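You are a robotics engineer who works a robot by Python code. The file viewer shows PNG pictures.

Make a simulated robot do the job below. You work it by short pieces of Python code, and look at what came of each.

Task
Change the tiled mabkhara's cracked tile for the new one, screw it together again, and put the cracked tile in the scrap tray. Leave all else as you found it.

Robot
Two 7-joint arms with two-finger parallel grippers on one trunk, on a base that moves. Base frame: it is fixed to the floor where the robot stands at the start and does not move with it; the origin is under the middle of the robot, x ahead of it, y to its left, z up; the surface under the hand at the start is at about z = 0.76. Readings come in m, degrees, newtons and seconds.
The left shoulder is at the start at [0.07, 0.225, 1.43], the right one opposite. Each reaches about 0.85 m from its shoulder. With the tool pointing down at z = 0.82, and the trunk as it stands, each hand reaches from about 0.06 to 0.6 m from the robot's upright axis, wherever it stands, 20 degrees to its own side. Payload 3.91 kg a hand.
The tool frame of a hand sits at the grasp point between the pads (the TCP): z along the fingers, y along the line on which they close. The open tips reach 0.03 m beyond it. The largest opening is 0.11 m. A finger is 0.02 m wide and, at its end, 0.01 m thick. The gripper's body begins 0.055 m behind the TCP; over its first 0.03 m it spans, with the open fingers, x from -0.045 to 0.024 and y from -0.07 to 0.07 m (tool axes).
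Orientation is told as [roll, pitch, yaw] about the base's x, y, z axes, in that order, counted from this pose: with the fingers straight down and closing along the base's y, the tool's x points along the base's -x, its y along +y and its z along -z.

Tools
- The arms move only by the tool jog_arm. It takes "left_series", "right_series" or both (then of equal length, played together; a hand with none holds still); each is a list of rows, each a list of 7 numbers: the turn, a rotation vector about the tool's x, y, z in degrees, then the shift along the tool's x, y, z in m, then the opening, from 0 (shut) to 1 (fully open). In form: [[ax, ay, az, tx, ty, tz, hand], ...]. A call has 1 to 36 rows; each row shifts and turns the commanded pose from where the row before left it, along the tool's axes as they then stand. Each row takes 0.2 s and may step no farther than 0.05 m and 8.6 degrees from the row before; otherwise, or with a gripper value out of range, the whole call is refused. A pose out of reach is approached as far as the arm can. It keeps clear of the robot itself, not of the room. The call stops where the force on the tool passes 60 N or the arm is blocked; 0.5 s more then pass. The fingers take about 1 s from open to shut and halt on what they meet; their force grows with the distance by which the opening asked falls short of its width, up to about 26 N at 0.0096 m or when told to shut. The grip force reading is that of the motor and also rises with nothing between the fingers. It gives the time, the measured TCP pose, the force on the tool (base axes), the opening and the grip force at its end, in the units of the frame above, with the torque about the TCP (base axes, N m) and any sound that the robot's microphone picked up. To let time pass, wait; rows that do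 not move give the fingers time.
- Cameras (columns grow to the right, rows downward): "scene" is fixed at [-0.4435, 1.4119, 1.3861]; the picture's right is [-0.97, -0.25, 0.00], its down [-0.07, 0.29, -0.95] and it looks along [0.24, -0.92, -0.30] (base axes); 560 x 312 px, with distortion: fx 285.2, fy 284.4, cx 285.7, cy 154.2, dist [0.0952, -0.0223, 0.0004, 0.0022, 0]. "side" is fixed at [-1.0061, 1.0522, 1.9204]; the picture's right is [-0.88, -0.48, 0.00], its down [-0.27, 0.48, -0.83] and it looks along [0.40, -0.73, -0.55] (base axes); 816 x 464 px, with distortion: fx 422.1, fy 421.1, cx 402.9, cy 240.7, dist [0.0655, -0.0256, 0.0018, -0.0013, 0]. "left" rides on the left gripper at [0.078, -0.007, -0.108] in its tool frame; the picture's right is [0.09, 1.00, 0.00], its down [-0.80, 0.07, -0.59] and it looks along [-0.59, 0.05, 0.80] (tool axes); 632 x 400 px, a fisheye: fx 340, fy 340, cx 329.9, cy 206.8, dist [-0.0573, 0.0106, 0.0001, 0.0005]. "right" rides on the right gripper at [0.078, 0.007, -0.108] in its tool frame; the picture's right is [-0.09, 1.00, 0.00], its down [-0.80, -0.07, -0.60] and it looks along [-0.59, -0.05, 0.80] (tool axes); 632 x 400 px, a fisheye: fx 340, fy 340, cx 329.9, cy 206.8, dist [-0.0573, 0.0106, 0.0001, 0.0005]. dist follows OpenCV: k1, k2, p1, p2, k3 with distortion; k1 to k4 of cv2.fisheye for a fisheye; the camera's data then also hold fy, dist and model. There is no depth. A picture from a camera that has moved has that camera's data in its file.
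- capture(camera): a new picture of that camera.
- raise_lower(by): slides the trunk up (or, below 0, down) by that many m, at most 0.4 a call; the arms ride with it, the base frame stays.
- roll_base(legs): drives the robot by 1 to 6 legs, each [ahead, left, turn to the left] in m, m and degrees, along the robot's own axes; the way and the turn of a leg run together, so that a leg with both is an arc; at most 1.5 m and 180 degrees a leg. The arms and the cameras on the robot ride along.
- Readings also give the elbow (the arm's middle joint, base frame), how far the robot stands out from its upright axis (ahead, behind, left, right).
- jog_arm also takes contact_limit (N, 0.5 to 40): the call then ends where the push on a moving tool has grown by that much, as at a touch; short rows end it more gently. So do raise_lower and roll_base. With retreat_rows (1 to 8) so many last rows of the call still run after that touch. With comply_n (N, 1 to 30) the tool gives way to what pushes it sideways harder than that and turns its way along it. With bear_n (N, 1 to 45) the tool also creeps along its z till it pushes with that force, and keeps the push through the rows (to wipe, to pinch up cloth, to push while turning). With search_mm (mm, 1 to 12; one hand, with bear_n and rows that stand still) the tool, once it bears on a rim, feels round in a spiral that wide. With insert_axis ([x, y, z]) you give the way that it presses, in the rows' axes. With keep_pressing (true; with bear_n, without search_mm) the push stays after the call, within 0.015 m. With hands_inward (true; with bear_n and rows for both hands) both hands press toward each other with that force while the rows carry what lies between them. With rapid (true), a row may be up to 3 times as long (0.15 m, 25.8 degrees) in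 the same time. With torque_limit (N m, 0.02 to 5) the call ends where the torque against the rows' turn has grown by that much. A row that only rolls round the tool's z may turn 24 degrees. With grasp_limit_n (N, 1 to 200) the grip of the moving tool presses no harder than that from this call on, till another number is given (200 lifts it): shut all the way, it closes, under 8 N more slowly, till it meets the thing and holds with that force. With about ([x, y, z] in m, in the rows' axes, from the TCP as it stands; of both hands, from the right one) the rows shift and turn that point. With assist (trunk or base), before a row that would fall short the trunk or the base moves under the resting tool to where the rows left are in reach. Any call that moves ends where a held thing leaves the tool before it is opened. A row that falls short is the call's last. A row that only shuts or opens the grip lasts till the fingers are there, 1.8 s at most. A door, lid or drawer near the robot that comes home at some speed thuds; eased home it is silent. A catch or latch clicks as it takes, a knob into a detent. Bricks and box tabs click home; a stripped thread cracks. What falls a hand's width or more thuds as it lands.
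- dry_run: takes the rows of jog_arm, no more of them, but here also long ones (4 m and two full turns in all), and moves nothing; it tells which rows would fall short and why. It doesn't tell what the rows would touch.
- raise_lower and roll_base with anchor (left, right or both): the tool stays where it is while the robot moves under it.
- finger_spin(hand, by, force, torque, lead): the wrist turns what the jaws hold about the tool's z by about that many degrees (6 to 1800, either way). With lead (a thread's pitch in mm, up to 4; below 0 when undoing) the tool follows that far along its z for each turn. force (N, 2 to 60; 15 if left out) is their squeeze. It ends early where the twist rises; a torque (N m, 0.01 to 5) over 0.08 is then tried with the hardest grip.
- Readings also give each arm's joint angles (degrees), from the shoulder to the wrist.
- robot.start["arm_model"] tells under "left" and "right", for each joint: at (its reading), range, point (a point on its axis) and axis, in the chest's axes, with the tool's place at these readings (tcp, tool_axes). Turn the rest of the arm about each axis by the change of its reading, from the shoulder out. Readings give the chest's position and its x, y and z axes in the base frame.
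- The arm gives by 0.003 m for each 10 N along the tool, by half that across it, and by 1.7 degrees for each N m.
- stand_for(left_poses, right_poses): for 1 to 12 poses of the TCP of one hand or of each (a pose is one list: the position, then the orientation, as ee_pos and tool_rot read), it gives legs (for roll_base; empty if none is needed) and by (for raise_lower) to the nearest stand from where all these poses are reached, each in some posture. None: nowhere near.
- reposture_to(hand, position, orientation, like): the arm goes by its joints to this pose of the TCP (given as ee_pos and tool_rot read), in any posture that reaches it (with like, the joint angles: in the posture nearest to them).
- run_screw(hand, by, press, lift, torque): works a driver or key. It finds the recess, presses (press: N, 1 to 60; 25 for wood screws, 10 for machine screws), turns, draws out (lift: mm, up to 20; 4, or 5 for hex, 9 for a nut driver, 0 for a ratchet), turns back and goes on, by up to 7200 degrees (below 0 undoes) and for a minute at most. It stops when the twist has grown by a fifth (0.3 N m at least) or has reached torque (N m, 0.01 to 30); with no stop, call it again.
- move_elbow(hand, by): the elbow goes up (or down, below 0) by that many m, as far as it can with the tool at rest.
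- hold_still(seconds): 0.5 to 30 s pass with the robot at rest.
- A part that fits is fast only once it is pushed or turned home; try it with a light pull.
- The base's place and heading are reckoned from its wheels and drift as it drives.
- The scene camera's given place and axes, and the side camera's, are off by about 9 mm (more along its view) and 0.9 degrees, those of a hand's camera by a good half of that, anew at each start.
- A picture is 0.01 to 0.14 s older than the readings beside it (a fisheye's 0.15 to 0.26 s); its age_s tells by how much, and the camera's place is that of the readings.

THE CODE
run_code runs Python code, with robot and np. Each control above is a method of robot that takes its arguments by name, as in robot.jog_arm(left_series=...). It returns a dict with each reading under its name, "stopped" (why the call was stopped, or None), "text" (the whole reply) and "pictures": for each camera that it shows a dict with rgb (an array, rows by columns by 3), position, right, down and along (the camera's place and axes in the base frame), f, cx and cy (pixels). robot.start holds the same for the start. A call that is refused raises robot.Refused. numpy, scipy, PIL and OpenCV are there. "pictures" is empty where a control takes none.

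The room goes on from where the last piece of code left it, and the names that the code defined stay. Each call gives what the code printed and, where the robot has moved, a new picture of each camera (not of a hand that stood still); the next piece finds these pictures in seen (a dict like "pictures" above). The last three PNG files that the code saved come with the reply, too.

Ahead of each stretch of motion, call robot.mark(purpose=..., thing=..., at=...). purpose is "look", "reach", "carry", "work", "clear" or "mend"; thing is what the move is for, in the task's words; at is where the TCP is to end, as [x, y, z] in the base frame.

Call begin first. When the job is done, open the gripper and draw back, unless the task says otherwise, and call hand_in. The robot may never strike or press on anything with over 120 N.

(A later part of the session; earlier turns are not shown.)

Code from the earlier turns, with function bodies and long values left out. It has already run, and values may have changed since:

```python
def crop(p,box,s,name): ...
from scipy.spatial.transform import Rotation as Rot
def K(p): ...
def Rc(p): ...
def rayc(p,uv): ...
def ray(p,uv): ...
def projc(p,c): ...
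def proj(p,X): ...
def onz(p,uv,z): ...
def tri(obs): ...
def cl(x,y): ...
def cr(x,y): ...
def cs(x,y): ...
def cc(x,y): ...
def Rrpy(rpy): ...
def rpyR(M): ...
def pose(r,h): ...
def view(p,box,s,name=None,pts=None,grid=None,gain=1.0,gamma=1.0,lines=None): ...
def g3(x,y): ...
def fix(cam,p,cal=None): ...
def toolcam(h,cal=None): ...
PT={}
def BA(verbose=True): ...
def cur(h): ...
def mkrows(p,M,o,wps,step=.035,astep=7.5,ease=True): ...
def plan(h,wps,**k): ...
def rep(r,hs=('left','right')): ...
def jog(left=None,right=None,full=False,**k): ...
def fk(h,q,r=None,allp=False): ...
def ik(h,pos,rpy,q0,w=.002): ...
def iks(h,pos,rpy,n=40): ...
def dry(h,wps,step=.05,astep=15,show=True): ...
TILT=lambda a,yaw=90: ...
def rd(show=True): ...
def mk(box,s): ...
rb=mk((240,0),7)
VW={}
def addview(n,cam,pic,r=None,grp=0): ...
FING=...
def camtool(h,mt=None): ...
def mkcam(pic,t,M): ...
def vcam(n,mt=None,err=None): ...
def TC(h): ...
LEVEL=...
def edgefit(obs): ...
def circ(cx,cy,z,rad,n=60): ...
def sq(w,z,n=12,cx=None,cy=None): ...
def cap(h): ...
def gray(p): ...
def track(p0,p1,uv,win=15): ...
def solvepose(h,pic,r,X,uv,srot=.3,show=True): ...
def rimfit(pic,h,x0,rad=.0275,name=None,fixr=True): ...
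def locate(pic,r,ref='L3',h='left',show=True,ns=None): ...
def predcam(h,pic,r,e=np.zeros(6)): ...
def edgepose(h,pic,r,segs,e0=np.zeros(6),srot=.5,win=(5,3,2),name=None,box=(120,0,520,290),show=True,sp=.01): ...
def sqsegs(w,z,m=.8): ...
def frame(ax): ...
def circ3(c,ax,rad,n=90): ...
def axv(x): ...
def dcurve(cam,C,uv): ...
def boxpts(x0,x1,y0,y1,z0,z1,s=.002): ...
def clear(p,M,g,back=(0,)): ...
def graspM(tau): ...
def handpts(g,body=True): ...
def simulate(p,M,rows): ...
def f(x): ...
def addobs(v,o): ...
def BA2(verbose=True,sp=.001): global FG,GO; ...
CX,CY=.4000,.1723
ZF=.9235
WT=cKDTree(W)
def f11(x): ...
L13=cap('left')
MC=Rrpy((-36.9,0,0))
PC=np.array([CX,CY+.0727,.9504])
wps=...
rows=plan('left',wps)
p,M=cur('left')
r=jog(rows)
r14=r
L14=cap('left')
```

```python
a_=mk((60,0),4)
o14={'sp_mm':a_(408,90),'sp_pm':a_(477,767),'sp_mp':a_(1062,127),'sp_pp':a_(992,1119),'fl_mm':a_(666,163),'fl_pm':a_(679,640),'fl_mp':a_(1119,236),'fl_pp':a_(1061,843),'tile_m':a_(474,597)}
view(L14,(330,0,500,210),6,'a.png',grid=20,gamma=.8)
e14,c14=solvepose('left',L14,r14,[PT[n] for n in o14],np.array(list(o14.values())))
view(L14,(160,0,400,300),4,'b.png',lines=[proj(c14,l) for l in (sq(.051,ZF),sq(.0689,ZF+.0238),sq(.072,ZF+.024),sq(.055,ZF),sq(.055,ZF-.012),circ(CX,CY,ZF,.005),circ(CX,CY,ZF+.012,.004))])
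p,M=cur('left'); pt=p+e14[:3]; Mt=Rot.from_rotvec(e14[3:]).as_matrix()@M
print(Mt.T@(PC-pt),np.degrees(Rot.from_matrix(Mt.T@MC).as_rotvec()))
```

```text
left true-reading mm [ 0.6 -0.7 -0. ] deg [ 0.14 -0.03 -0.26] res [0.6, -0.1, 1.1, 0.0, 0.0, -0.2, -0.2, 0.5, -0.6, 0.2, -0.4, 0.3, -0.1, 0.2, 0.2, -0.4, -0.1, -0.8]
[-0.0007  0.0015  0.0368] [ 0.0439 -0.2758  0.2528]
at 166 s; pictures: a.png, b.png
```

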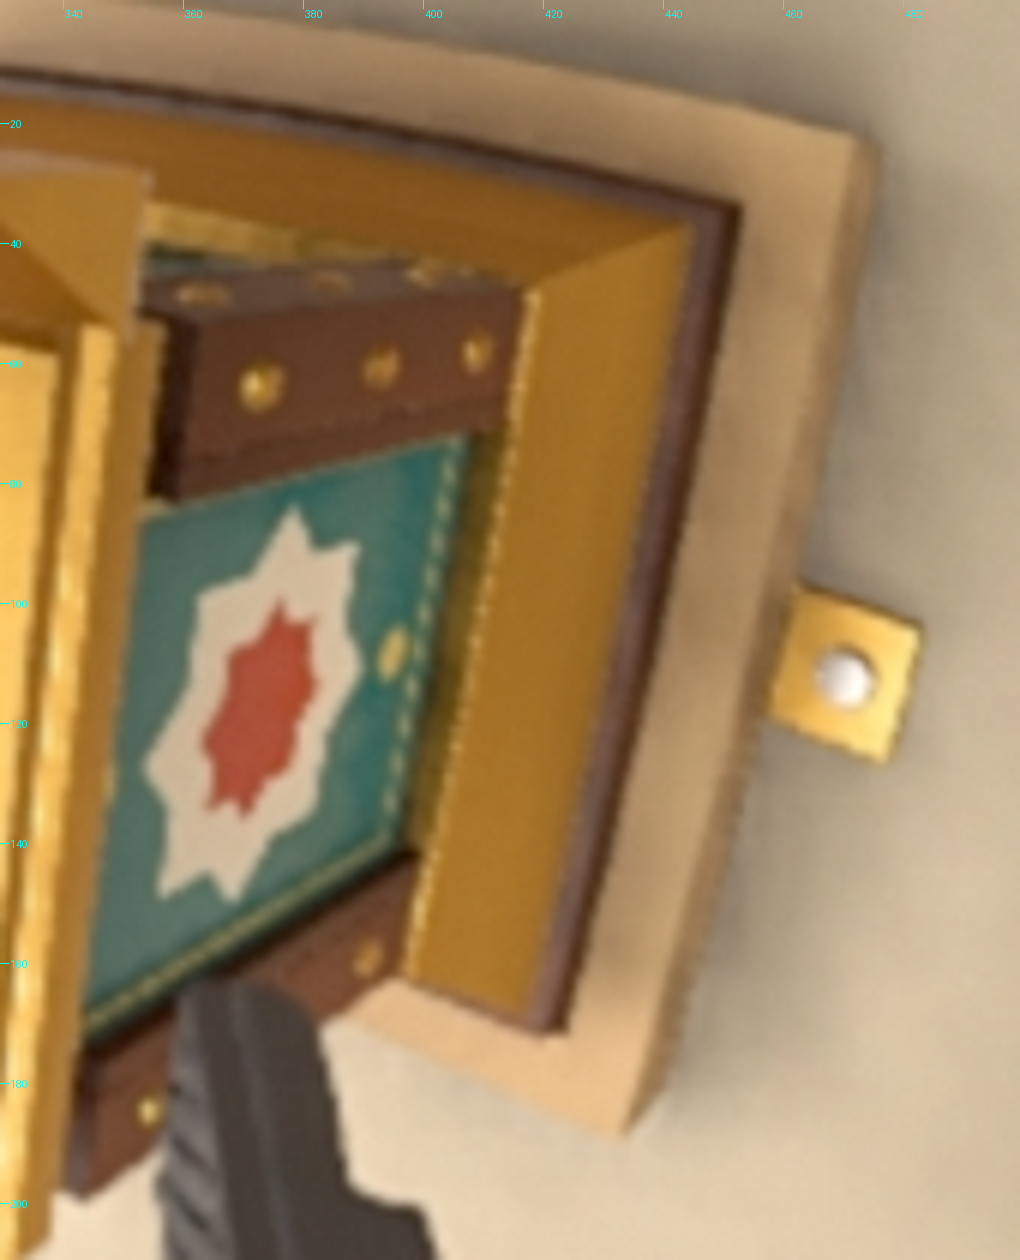

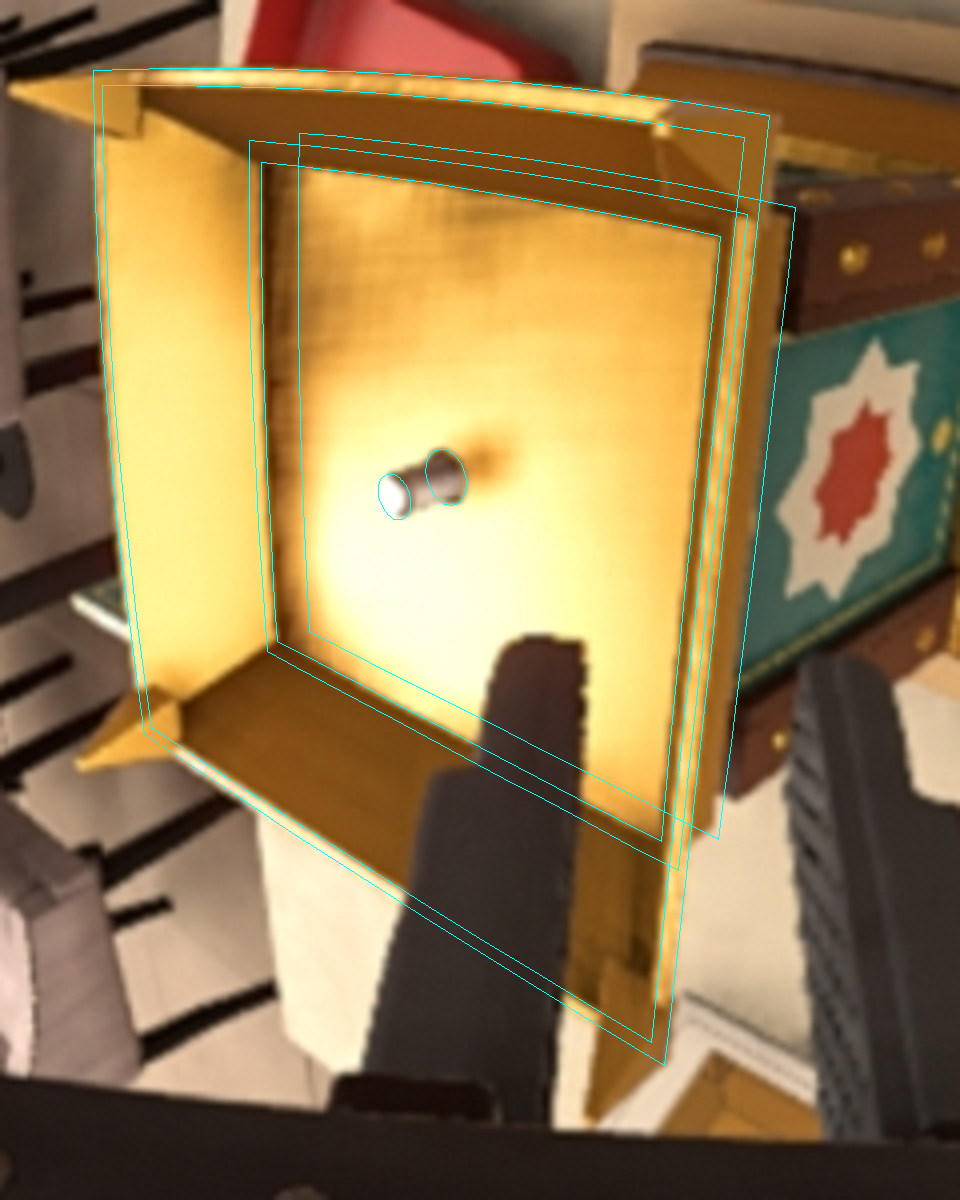

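```python
robot.mark(purpose='reach',thing="mabkhara's top",at=list(PC))
r=jog([[0.04,-.27,.25,-.0007,.0015,.016,.22],[0,0,0,0,0,.0208,.16]],contact_limit=5)
r15=r; L15=cap('left')
if r['stopped'] is None:
    r=jog([[0,0,0,0,0,0,0]])
    r16=r; L16=cap('left'); view(L15,(120,0,520,300),3,'a.png',grid=20,gamma=.8); view(L16,(120,0,520,300),3,'b.png',grid=20,gamma=.8)
```

```text
t 167.3 stopped None
left [0.3996, 0.2443, 0.9505] [-36.9, 0.0, 0.1] F [-0.5, -0.2, -0.2] T [0.04, -0.02, -0.01] gap 0.0171 0.1 q [53.6, 49.3, -93.6, 97.3, -36.4, 2.5, 126.4]
t 168.1 stopped None
left [0.3995, 0.2444, 0.95] [-36.9, -0.5, 0.1] F [-0.8, 0.5, 0.5] T [-0.01, 0.01, 0.0] gap 0.0021 25.8 q [53.5, 49.4, -93.6, 97.5, -36.0, 2.1, 126.2]
at 168 s; pictures: scene, left, side, a.png, b.png
```

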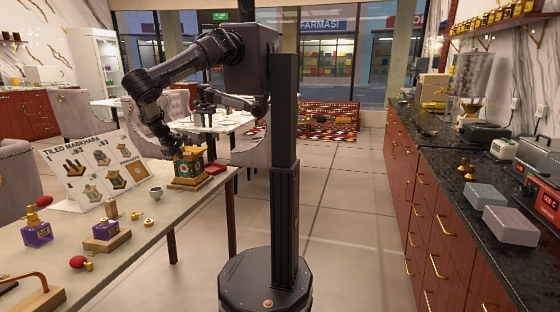

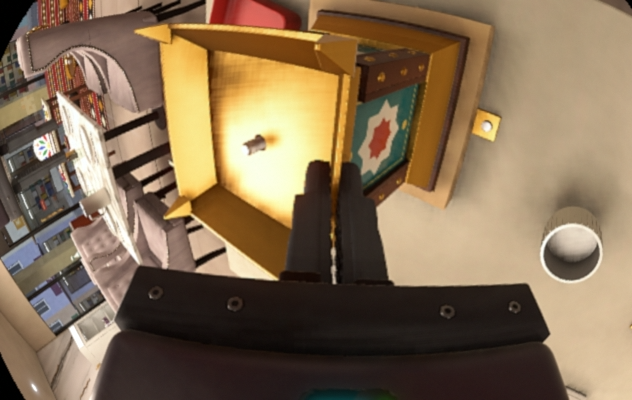

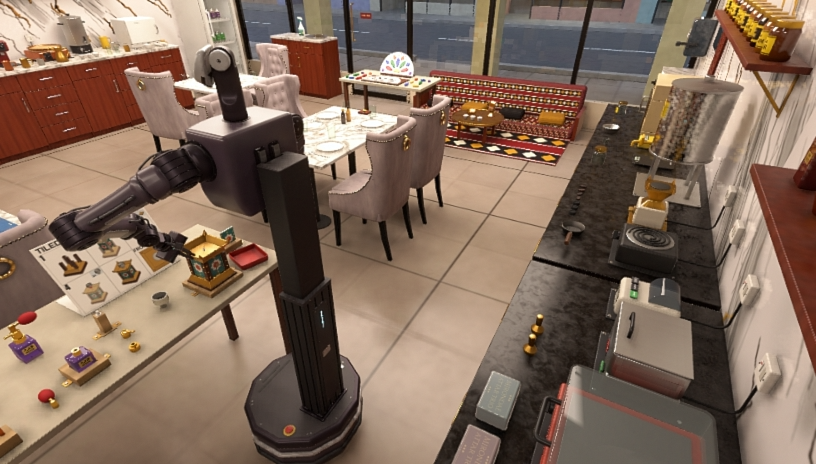

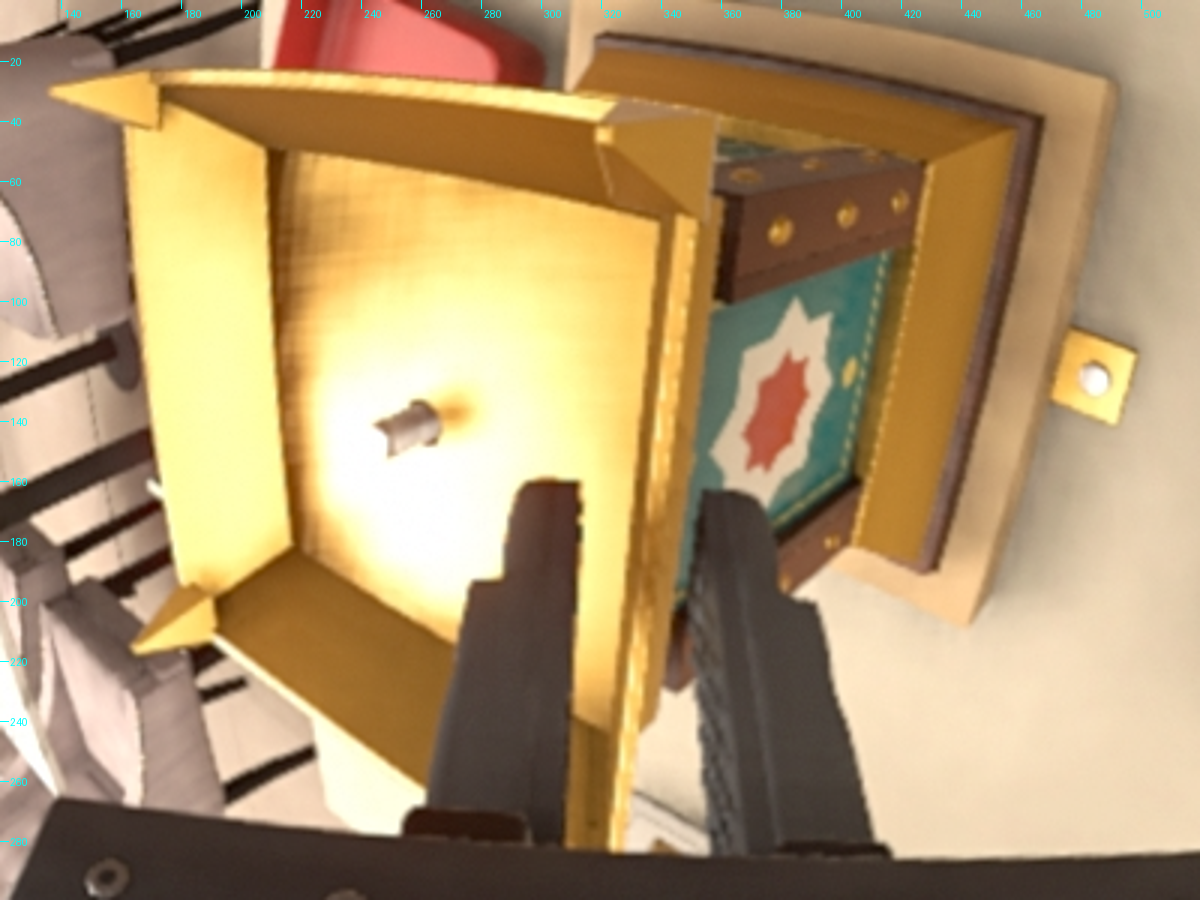

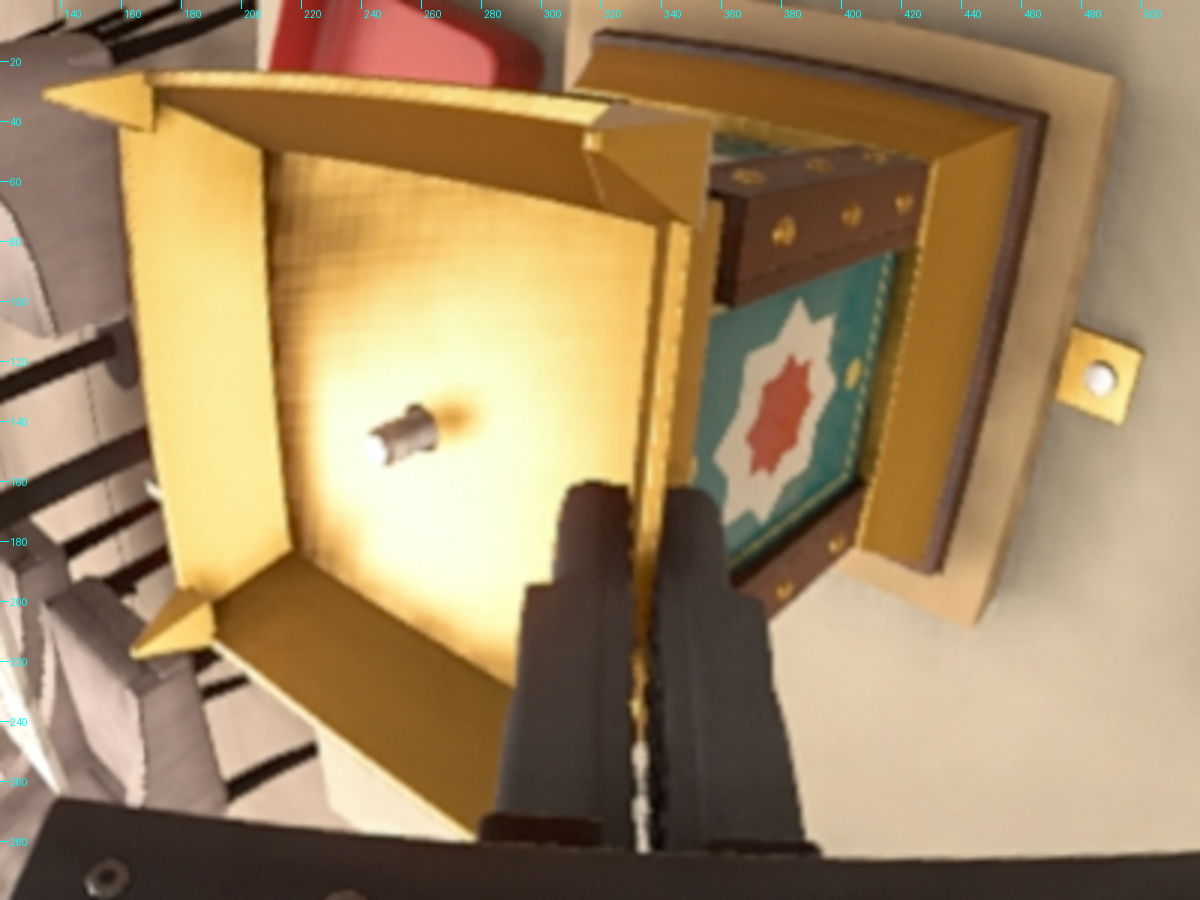

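```python
u=MC.T@np.array([0,0,1.])
robot.mark(purpose='carry',thing="mabkhara's top",at=[.40,.244,.985])
r=jog([[0,0,0,*(u*.015),0],[0,0,0,*(u*.018),0]],contact_limit=10); r17=r
L17=cap('left'); view(L17,(120,0,520,300),3,'a.png',grid=20,gamma=.8)
view(cap('scene'),(155,120,235,200),12,'b.png')
```

```text
t 169.8 stopped None
left [0.4029, 0.2435, 0.9815] [-36.9, 0.1, 0.1] F [0.9, 1.0, -2.6] T [0.18, -0.01, 0.03] gap 0.0021 25.9 q [55.9, 51.5, -91.4, 101.9, -40.0, 1.7, 129.4]
at 170 s; pictures: scene, left, side, a.png, b.png
```

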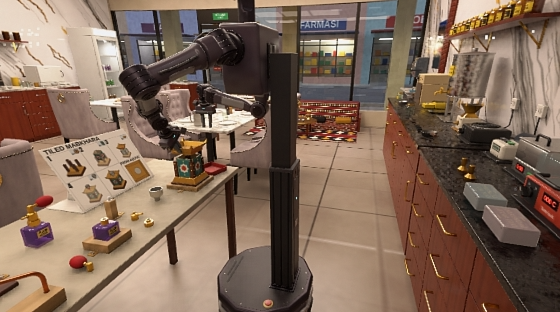

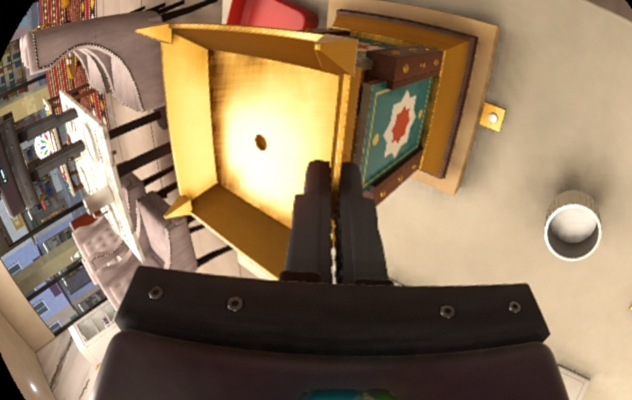

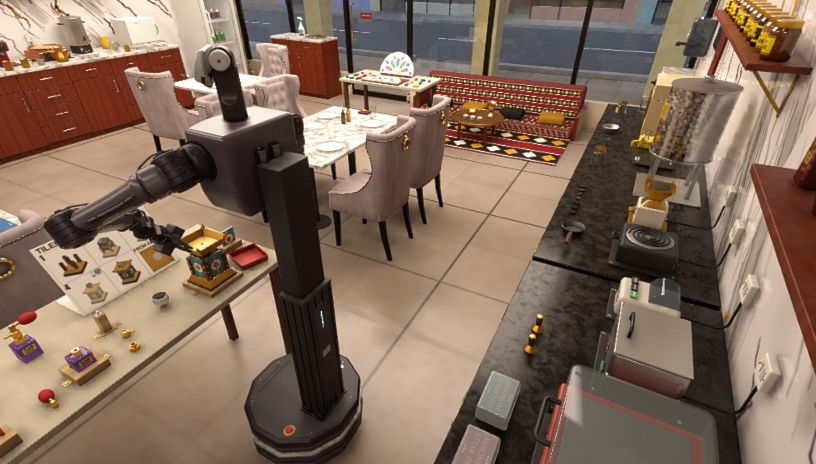

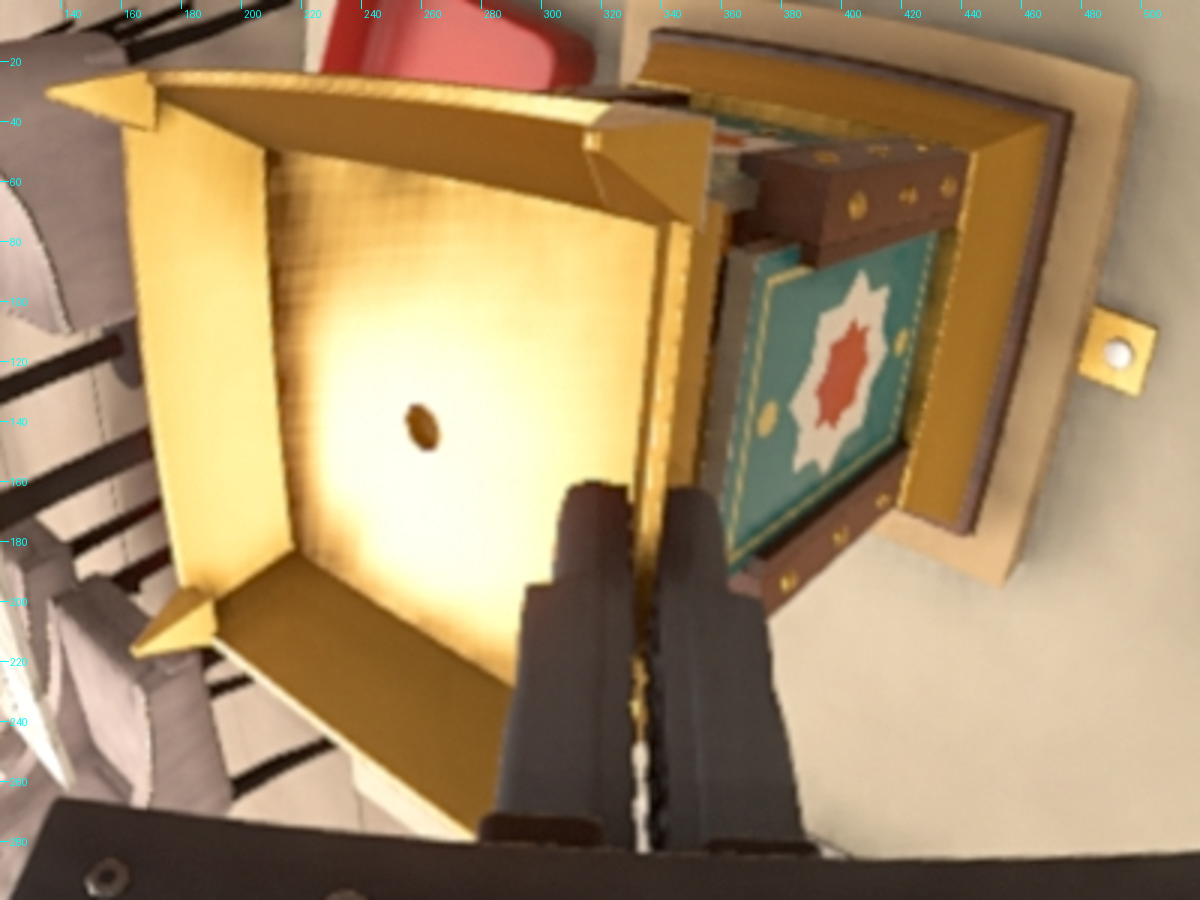

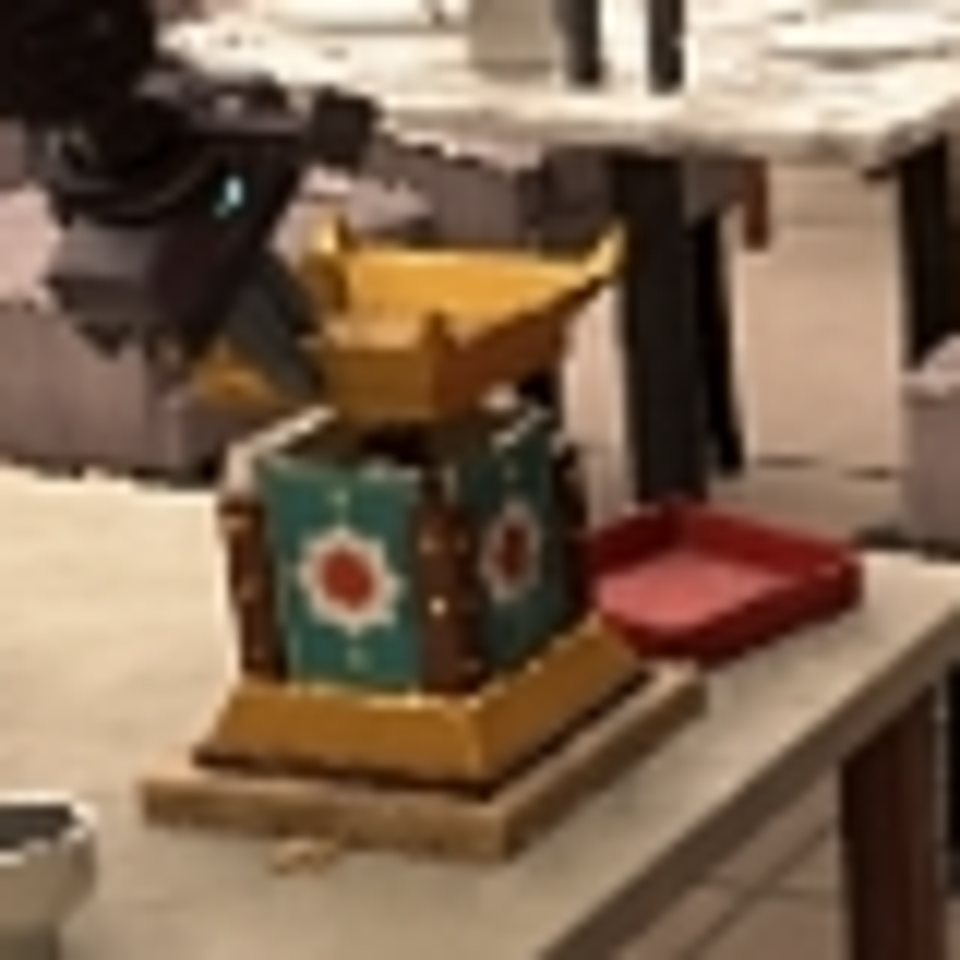

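```python
p,M=cur('left')
lr=plan('left',[(p+[0,.004,.012],None,0,1),(p+[0,.02,.022],None,0,1),((.40,.47,1.01),MC,0,7),((.40,.49,1.01),MC,0,2)])
MR=Rrpy((0,0,-90))
rr=plan('right',[((.448,-.11,1.03),MR,.3,2),((.365,.13,1.005),MR,.24,9),((.354,.172,.98),MR,.22,3)])
n=max(len(lr),len(rr)); t=robot.dry_run(left_series=lr+[[0]*7]*(n-len(lr)),right_series=rr)['text']; print(t)
if t.startswith('every'):
    robot.mark(purpose='reach',thing="cracked tile",at=[.354,.172,.98])
    r=jog(lr,rr); r18=r; R18=cap('right'); L18=cap('left')
    view(R18,(220,0,520,260),5,'a.png',grid=20,gamma=.8)
```

```text
every row is in reach
t 174.3 stopped None
left [0.3981, 0.4902, 1.0119] [-36.9, 0.1, 0.1] F [-0.5, 0.2, -2.5] T [0.21, -0.01, 0.0] gap 0.0021 26.3 q [60.3, 76.7, -91.7, 92.6, -50.0, 27.7, 105.6]
right [0.3558, 0.1749, 0.9793] [0.3, 0.0, -90.0] F [0.2, -0.2, -0.7] T [-0.03, 0.0, -0.01] gap 0.0243 0.0 q [4.3, 4.6, -51.3, 100.0, 34.1, -100.7, 107.6]
at 174 s; pictures: scene, right, left, side, a.png
```

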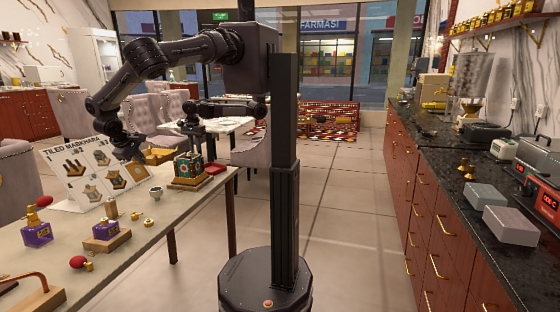

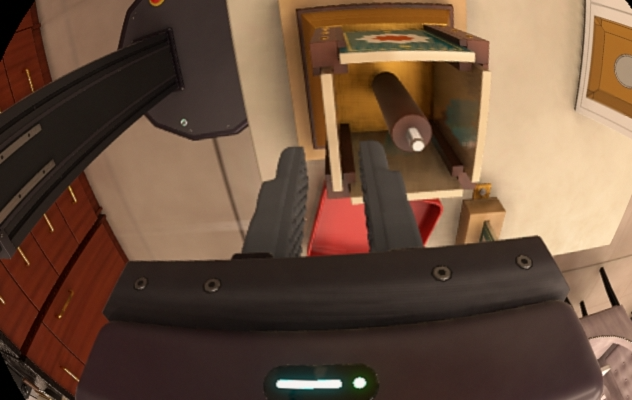

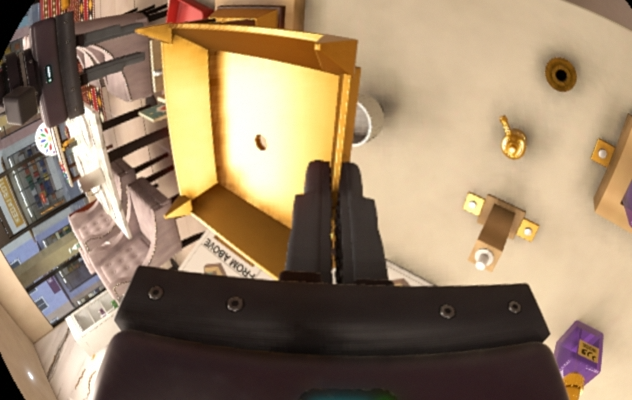

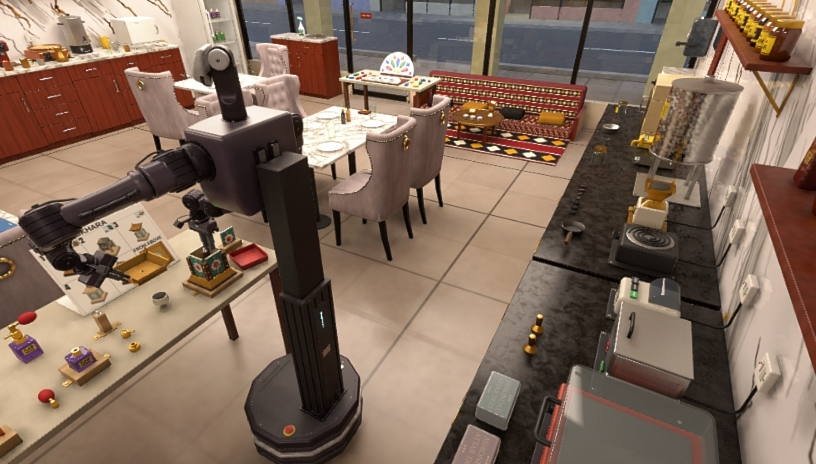

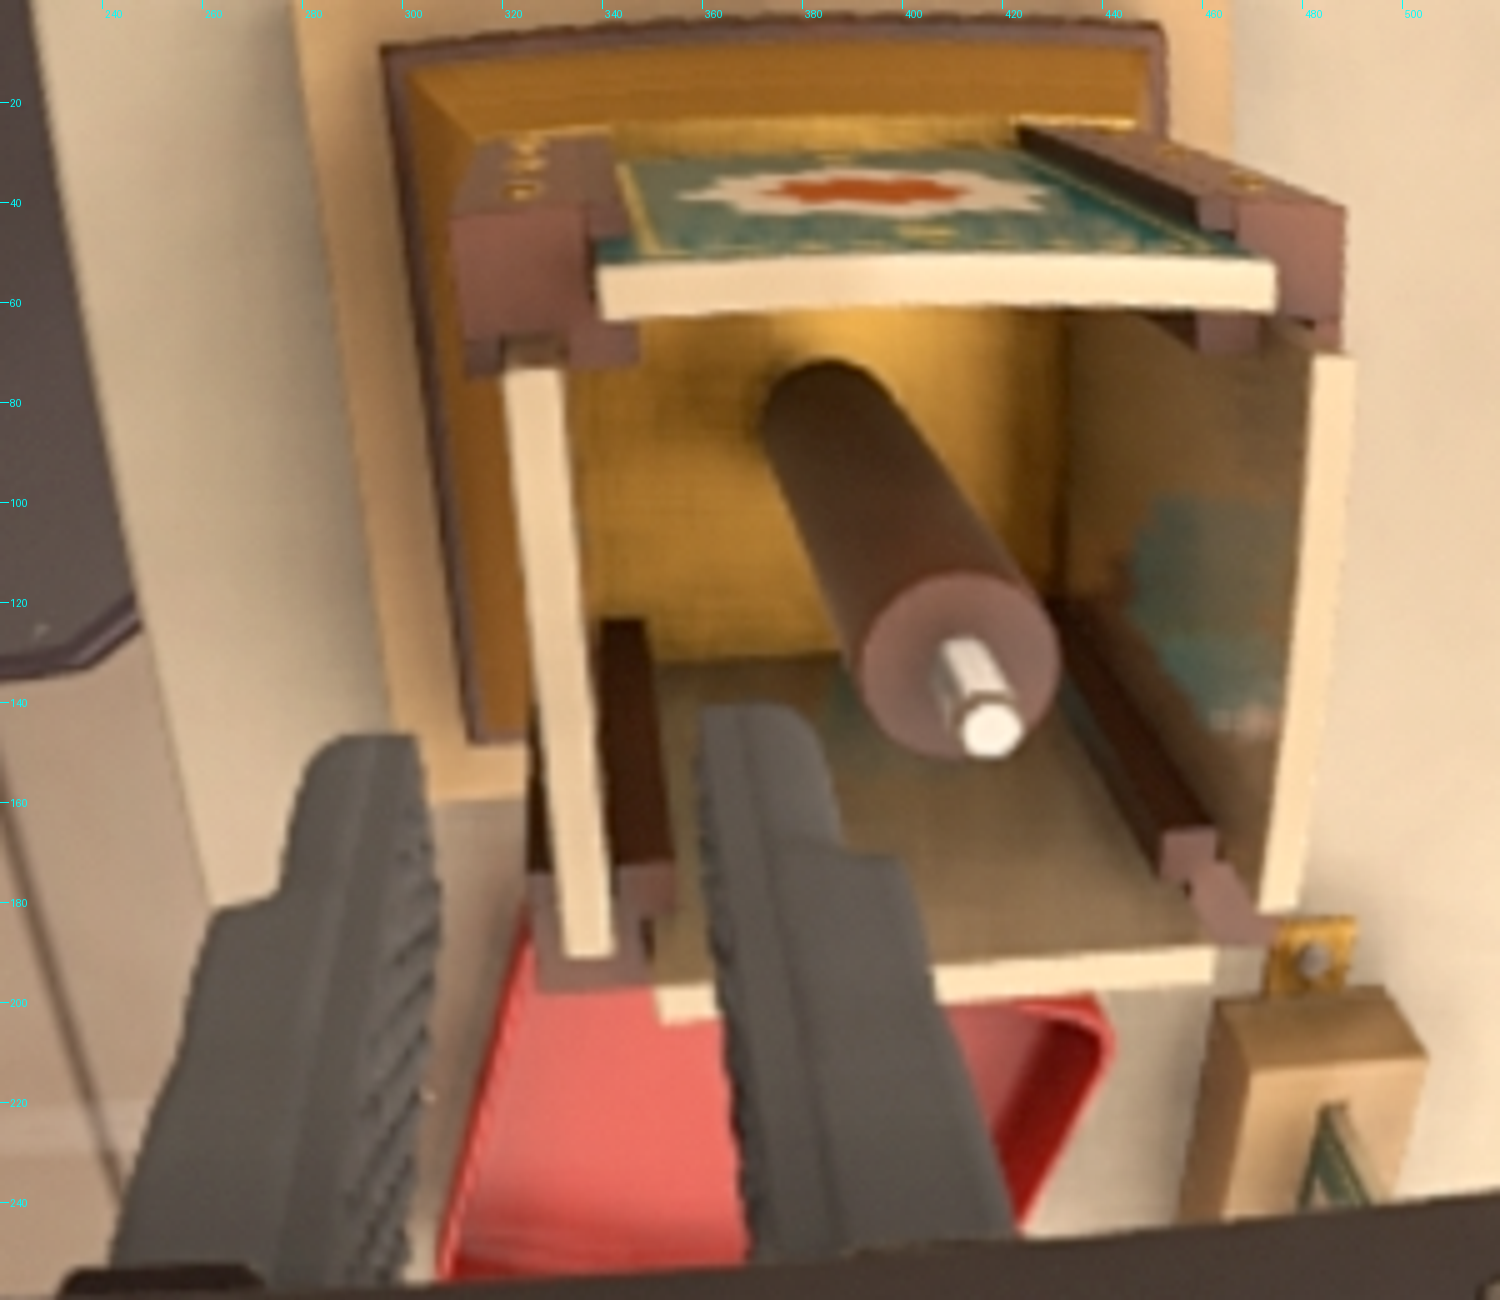

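```python
view(R18,(295,25,375,95),14,'a.png',grid=10,gamma=.7)
view(R18,(295,140,375,210),14,'b.png',grid=10,gamma=.7)
view(L17,(340,20,460,210),7,'c.png',grid=10,gamma=.7)
```

```text
at 174 s; pictures: a.png, b.png, c.png
```

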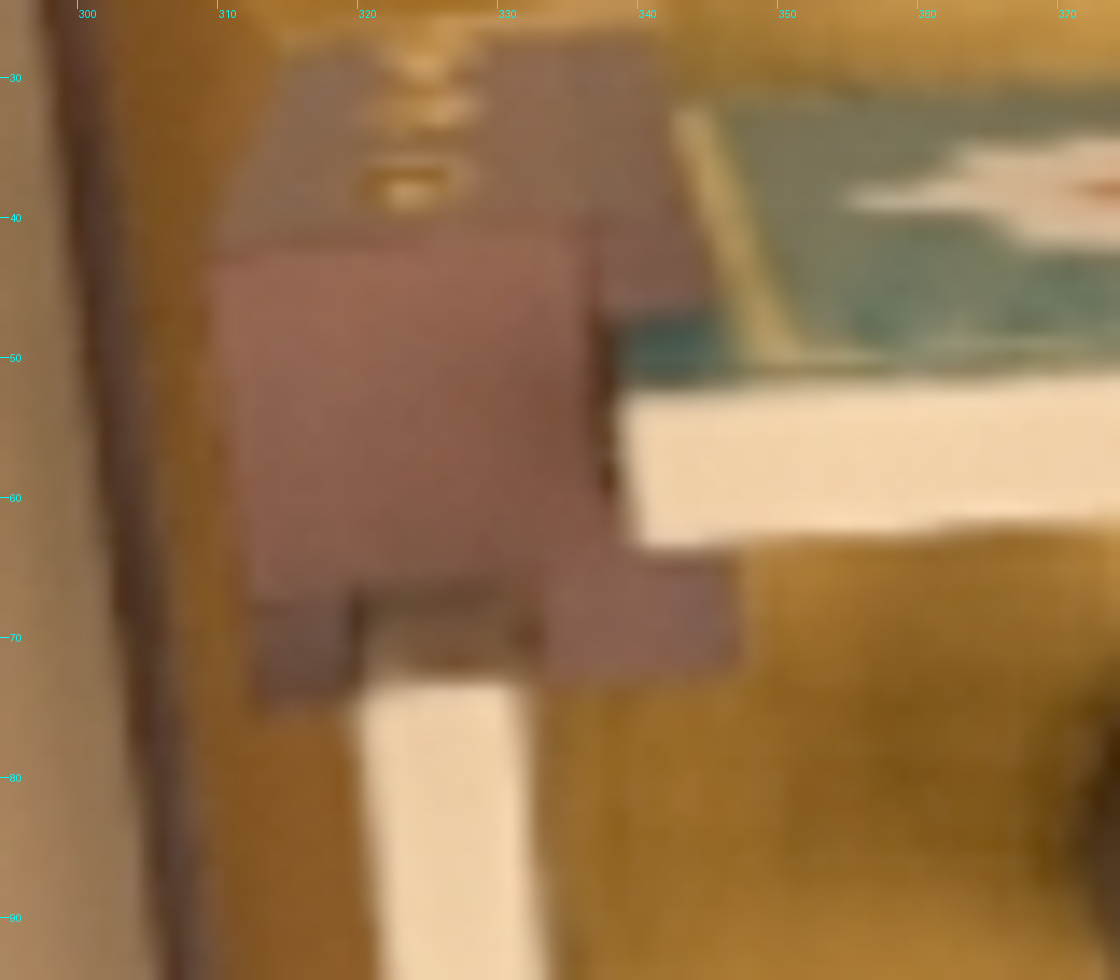

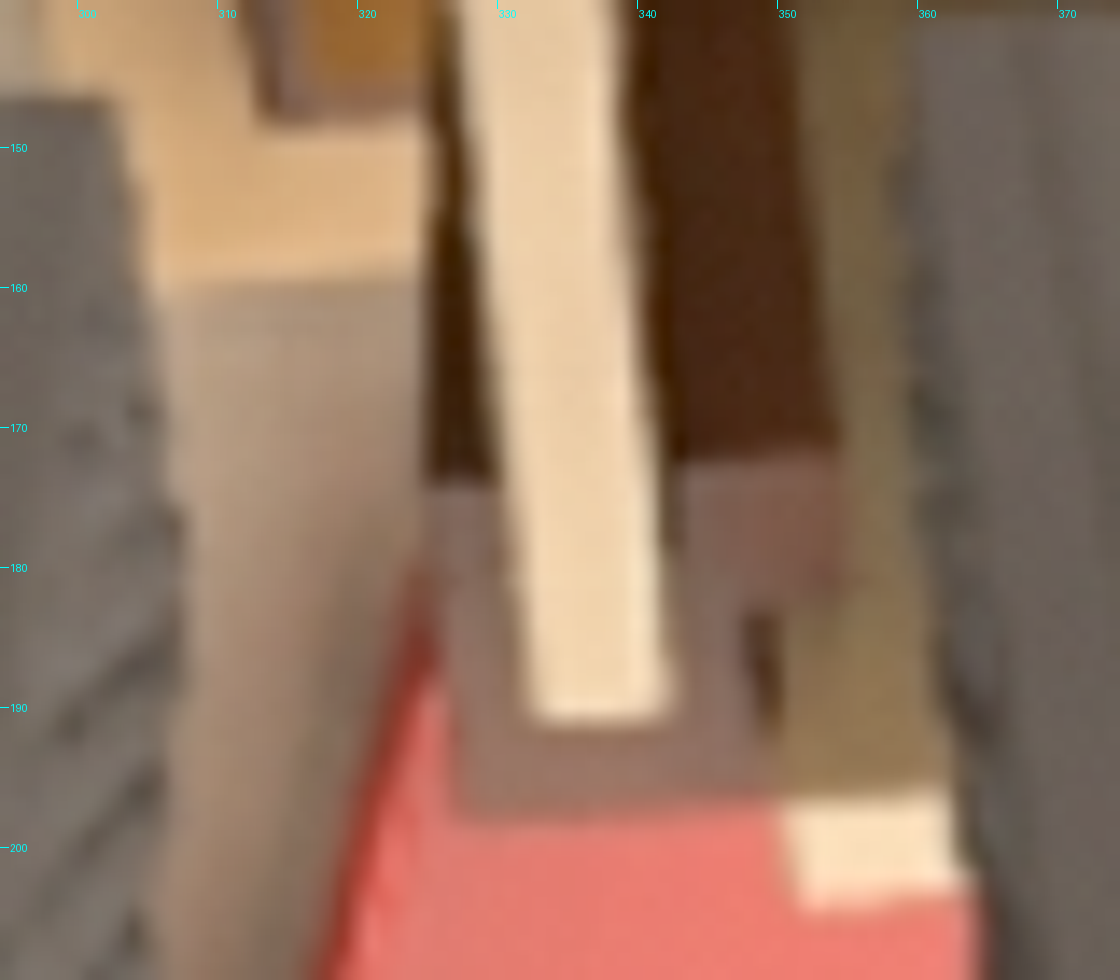

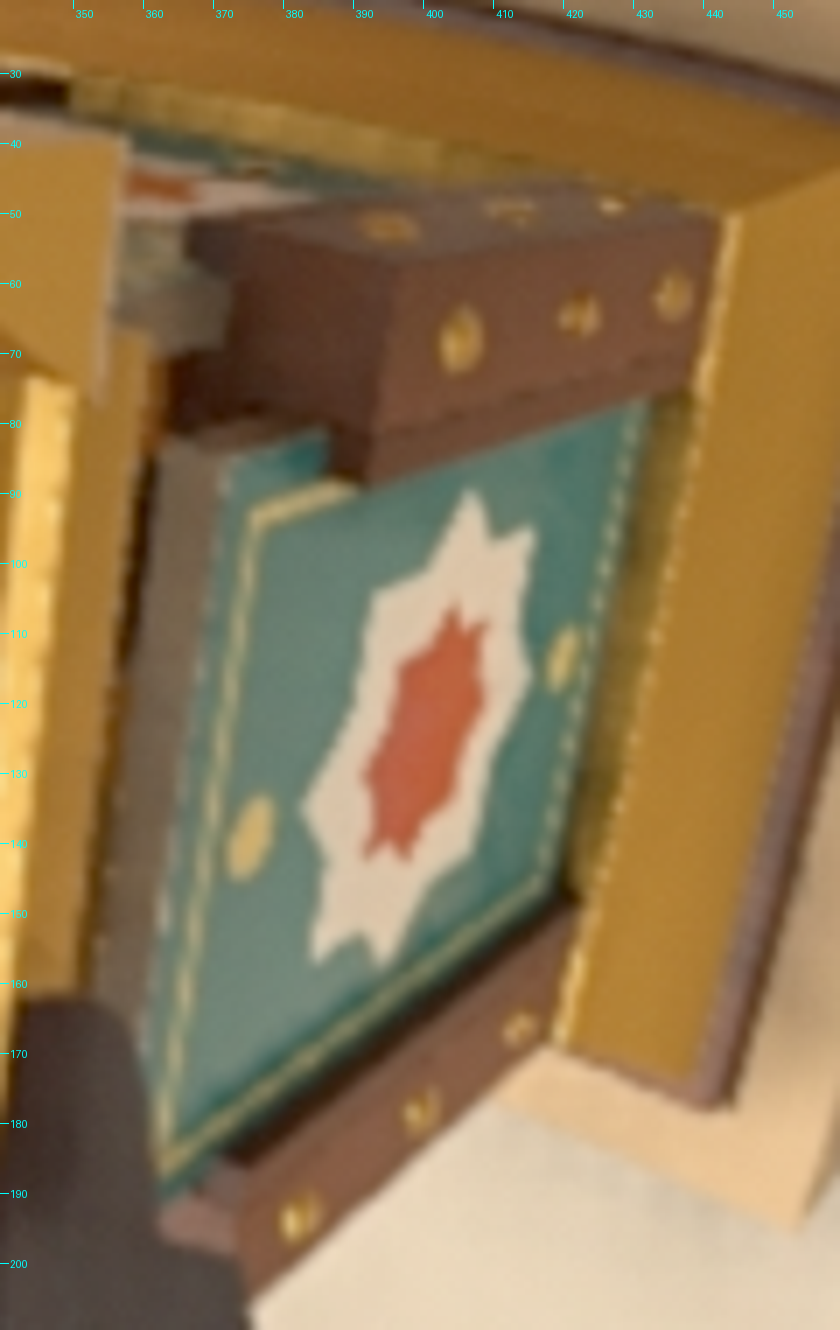

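```python
a_=mk((330,0),6); b_=mk((120,0),3); c_=mk((340,20),7); d_=mk((220,0),5); ea=mk((295,25),14); eb=mk((295,140),14)
addview('L14','left',L14,r14,1); addobs('L14',{**o14,'b_mp':a_(858,138),'b_pp':a_(625,1137),'scr_p':a_(845,678),'tab_mp':a_(924,625),'tab_pp':a_(887,765),'rc_mp':a_(742,207),'rc_pp':a_(567,1035),'po_mp':a_(197,322),'stud':mk((60,0),4)(794,495),'rc_mm':mk((60,0),4)(1043,42),'nail1':a_(260,386)})
addview('L17','left',L17,r17,1); addobs('L17',{'b_mp':b_(1131,80),'b_pp':b_(1005,585),'scr_p':b_(1117,353),'tab_mp':b_(1160,328),'tab_pp':b_(1138,396),'rc_mp':b_(1075,113),'rc_pp':b_(976,535),'rc_mm':b_(654,29),'po_mp':c_(395,265),'ty_o':c_(225,462),'ty_i':c_(162,440),'nail1':c_(461,338)})
addview('R18','right',R18,r18,1); addobs('R18',{'rc_mp':d_(382,47),'rc_pp':d_(1161,26),'rc_mm':d_(468,742),'po_mp':ea(205,255),'ty_o':ea(615,395),'ty_i':ea(640,548),'stud':d_(991,730),'tile_bp':d_(1322,1105),'st_b':d_(1254,1070),'st_scr2':d_(1313,962),'nail1':ea(408,185)})
addobs('R0',{'st_b':rb(762,765),'st_scr2':rb(828,838)}); addobs('L6',{'st_b':mk((90,150),7)(727,333),'rc_mm':mk((90,0),7)(1083,175),'rc_mp':mk((360,0),7)(284,77)}); addobs('L8',{'st_b':mk((120,0),5)(441,850),'st_scr2':mk((120,0),5)(525,877),'rc_mm':mk((120,0),5)(681,103)})
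FING.append(('right',.0243,[d_(416,735),d_(442,900),d_(700,708),None])); FING.append(('left',.0242,[mk((60,0),4)(986,641),None,mk((60,0),4)(1205,657),None]))
LEVEL.append(['rc_mp','rc_pp','rc_mm']); LEVEL.append(['ty_o','ty_i'])
BA2()
```

```text
left 0.1103 [[0.1, 0.2], [0.1, 0.1], [-0.4, -0.1], [0.2, 0.6]]
left 0.079 [[-0.2, 0.2], [-0.2, 1.1], [0.3, 0.2], [-0.0, 1.2]]
left 0.073 [[-0.1, 0.4], [-0.2, -0.6], [-0.7, -0.6], [-0.4, 0.2]]
left 0.0686 [[-0.0, -0.2], [0.1, -1.3], [1.1, -0.5], [-0.2, -0.5]]
left 0.0242 [[-0.2, 0.1], [0.1, -0.1]]
right 0.11 [[-0.2, -0.3], [0.0, -0.4], [-0.4, 0.1], [-0.3, -1.1]]
right 0.0331 [[0.2, 0.2], [0.3, 0.2]]
right 0.0243 [[0.0, -0.5], [-0.1, 0.7], [-0.2, 0.5]]
sp_pm [0.4713 0.1009 0.9652] {}
sp_pp [0.471  0.2434 0.965 ] {}
sp_mm [0.3288 0.1011 0.9655] {'S': [-0.8, 1.4]}
fl_mm [0.3493 0.1216 0.9229] {}
fl_mp [0.349  0.2231 0.9234] {}
fl_pp [0.4508 0.2234 0.9233] {}
fl_pm [0.4508 0.1214 0.9233] {}
tile_m [ 0.5271 -0.0792  0.8675] {}
tile_p [ 0.5277 -0.0057  0.8671] {}
tile_bp [ 0.5269 -0.0055  0.7944] {}
tile_bm [ 0.5266 -0.0802  0.7947] {}
st_scr [ 0.5309 -0.1047  0.7659] {}
st_a [ 0.5058 -0.0919  0.793 ] {}
st_tab [ 0.5189 -0.1146  0.7624] {}
scr_p [0.4    0.2687 0.7658] {}
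tab_pp [0.4118 0.2786 0.7625] {}
tab_mp [0.3888 0.2786 0.7623] {}
b_mp [0.3153 0.2567 0.7819] {}
b_mm [0.3164 0.0863 0.7818] {}
b_pp [0.4851 0.2569 0.7817] {}
tab [ 0.2633 -0.1265  0.7604] {}
tabfar [ 0.8625 -0.125   0.7604] {}
sp_mp [0.3288 0.2432 0.9652] {}
rc_mp [0.3301 0.2427 0.786 ] {}
rc_pp [0.4696 0.2432 0.7861] {}
po_mp [0.3468 0.2257 0.9047] {}
stud [0.3994 0.1727 0.9358] {}
rc_mm [0.3302 0.1018 0.7866] {'L14': [1.0, -0.2]}
nail1 [0.3546 0.226  0.8907] {}
ty_o [0.3622 0.2213 0.9205] {}
ty_i [0.3624 0.2153 0.9202] {}
st_b [0.5055 0.0074 0.7932] {}
st_scr2 [0.53   0.0188 0.7675] {}
[ 0.0246  0.0452 -0.0667  0.0245  0.0248 -0.0666] [0.0093 0.0278 0.0017 0.0004] [-0.0006  0.     -0.001 ] {'cup': array([0.4   , 0.1721, 0.979 , 0.0274])} 78.9797692655757
left [-0.7 -5.2 -8.1] [-0.08 -0.08  0.47]
right [-0.5  2.9 -3.4] [ 0.03 -0.31 -0.12]
side [-0.7  3.3 -1. ] [0.09 0.3  0.43]
scene [-0.3  2.8  1.3] [-0.51 -0.05 -0.1 ]
L0 [-0.1 -0.7  0.2] [ 0.03 -0.02 -0.05]
R0 [-0.6  0.5 -0. ] [ 0.02 -0.01  0.02]
L1 [ 0.5  0.1 -0.9] [-0.09 -0.12  0.14]
R1 [ 0.3 -0.  -0.3] [ 0.   -0.06 -0.05]
L3 [ 0.5 -0.1  0.3] [0.   0.   0.08]
L6 [-1.1  0.2  0.3] [-0.01 -0.04  0.01]
L8 [ 0.1 -0.5  0.8] [ 0.05  0.12 -0.13]
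L9 [-1.9  1.3  0.8] [ 0.03  0.   -0.11]
L2 [-1.4 -0.7 -0.3] [-0.02 -0.01  0.02]
L5 [ 0.1  0.3 -0.1] [ 0.02  0.14 -0.01]
L14 [ 0.5 -0.7 -0.3] [ 0.07 -0.   -0.19]
L17 [-1.3  0.3 -0.7] [ 0.05 -0.04 -0.17]
R18 [-1.1  0.2  0.4] [-0.03  0.02 -0.01]
at 174 s; pictures: none, as the robot has not moved
```

```python
c=vcam('R18'); ZT=.9203; ZP=.9047
T={k:onz(c,uv,ZT) for k,uv in dict(po=ea(355,684),pi=ea(522,682),mo=eb(530,722),mi=eb(674,718),yo2=d_(1275,262),yi2=d_(1275,311),xi=d_(1312,357),xo=d_(1357,359),xi2=d_(1258,909),xo2=d_(1296,909),mi1=eb(780,803),mo1=eb(800,912),mi2=d_(1215,946),mo2=d_(1212,980)).items()}
for k,v in T.items(): print(k,v)
G={k:onz(c,uv,ZP) for k,uv in dict(g_o=ea(350,592),g_i=ea(540,582),lip_o=ea(357,705),lip_i=ea(545,685),lipo_out=ea(252,708),lipi_in=ea(745,668),m_lipo_out=eb(425,485),m_lipi=eb(680,465),m_lipi_in=eb(840,452),m_corner=eb(452,828)).items()}
for k,v in G.items(): print(k,v)
TC0=np.mean([T[k] for k in('po','pi','mo','mi')],0); print(TC0,np.degrees(np.arctan2(*((T['po']+T['pi']-T['mo']-T['mi'])[:2]))))
```

```text
po [0.3517 0.2109 0.9203]
pi [0.3577 0.2104 0.9203]
mo [0.3516 0.1376 0.9203]
mi [0.3578 0.1373 0.9203]
yo2 [0.4351 0.2211 0.9203]
yi2 [0.4353 0.2154 0.9203]
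xi [0.4402 0.2103 0.9203]
xo [0.4459 0.2103 0.9203]
xi2 [0.4406 0.1378 0.9203]
xo2 [0.4462 0.1375 0.9203]
mi1 [0.3622 0.1324 0.9203]
mo1 [0.3627 0.1263 0.9203]
mi2 [0.4352 0.1325 0.9203]
mo2 [0.4355 0.1272 0.9203]
g_o [0.351  0.2111 0.9047]
g_i [0.3586 0.2108 0.9047]
lip_o [0.3508 0.2062 0.9047]
lip_i [0.3584 0.2064 0.9047]
lipo_out [0.3466 0.2065 0.9047]
lipi_in [0.3664 0.2064 0.9047]
m_lipo_out [0.3471 0.1407 0.9047]
m_lipi [0.3588 0.1407 0.9047]
m_lipi_in [0.3662 0.1408 0.9047]
m_corner [0.3465 0.1214 0.9047]
[0.3547 0.174  0.9203] 0.005573656201453382
at 174 s; pictures: none, as the robot has not moved
```

```python
e=VW['R18']['err']; p,M=cur('right'); pt=p+e[:3]; Mt=Rot.from_rotvec(e[3:]).as_matrix()@M
PTILE=np.array([.3547,.1735,.925]); d=Mt.T@(PTILE-pt); rv=np.degrees(Rot.from_matrix(Mt.T@MR).as_rotvec()); print(d,rv)
rows=mkrows(pt,Mt,.22,[(PTILE+[0,0,.03],MR,.2,1),(PTILE+[0,0,.01],MR,.18,1),(PTILE,MR,.16,1)])[0]
test=mkrows(pt,Mt,.22,[(PTILE,MR,.16,2),(PTILE+[0,0,.11],MR,0,4),((.38,.0,1.0),MR,0,4)])[0]
print(robot.dry_run(right_series=test)['text'])
robot.mark(purpose='reach',thing="cracked tile",at=list(PTILE))
r=jog(right=rows); r19=r; R19=cap('right')
view(R19,(240,0,540,280),4,'a.png',grid=20,gamma=.8)
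```

```text
[-0.0016 -0.0003  0.0547] [ 0.2822  0.0292 -0.007 ]
every row is in reach
t 175.3 stopped None
right [0.3533, 0.1724, 0.9254] [-0.3, 0.0, -90.0] F [0.3, 0.6, -0.1] T [-0.01, -0.03, 0.01] gap 0.0172 0.0 q [0.0, 0.9, -46.8, 91.8, 33.3, -91.3, 103.6]
at 175 s; pictures: scene, right, side, a.png
```

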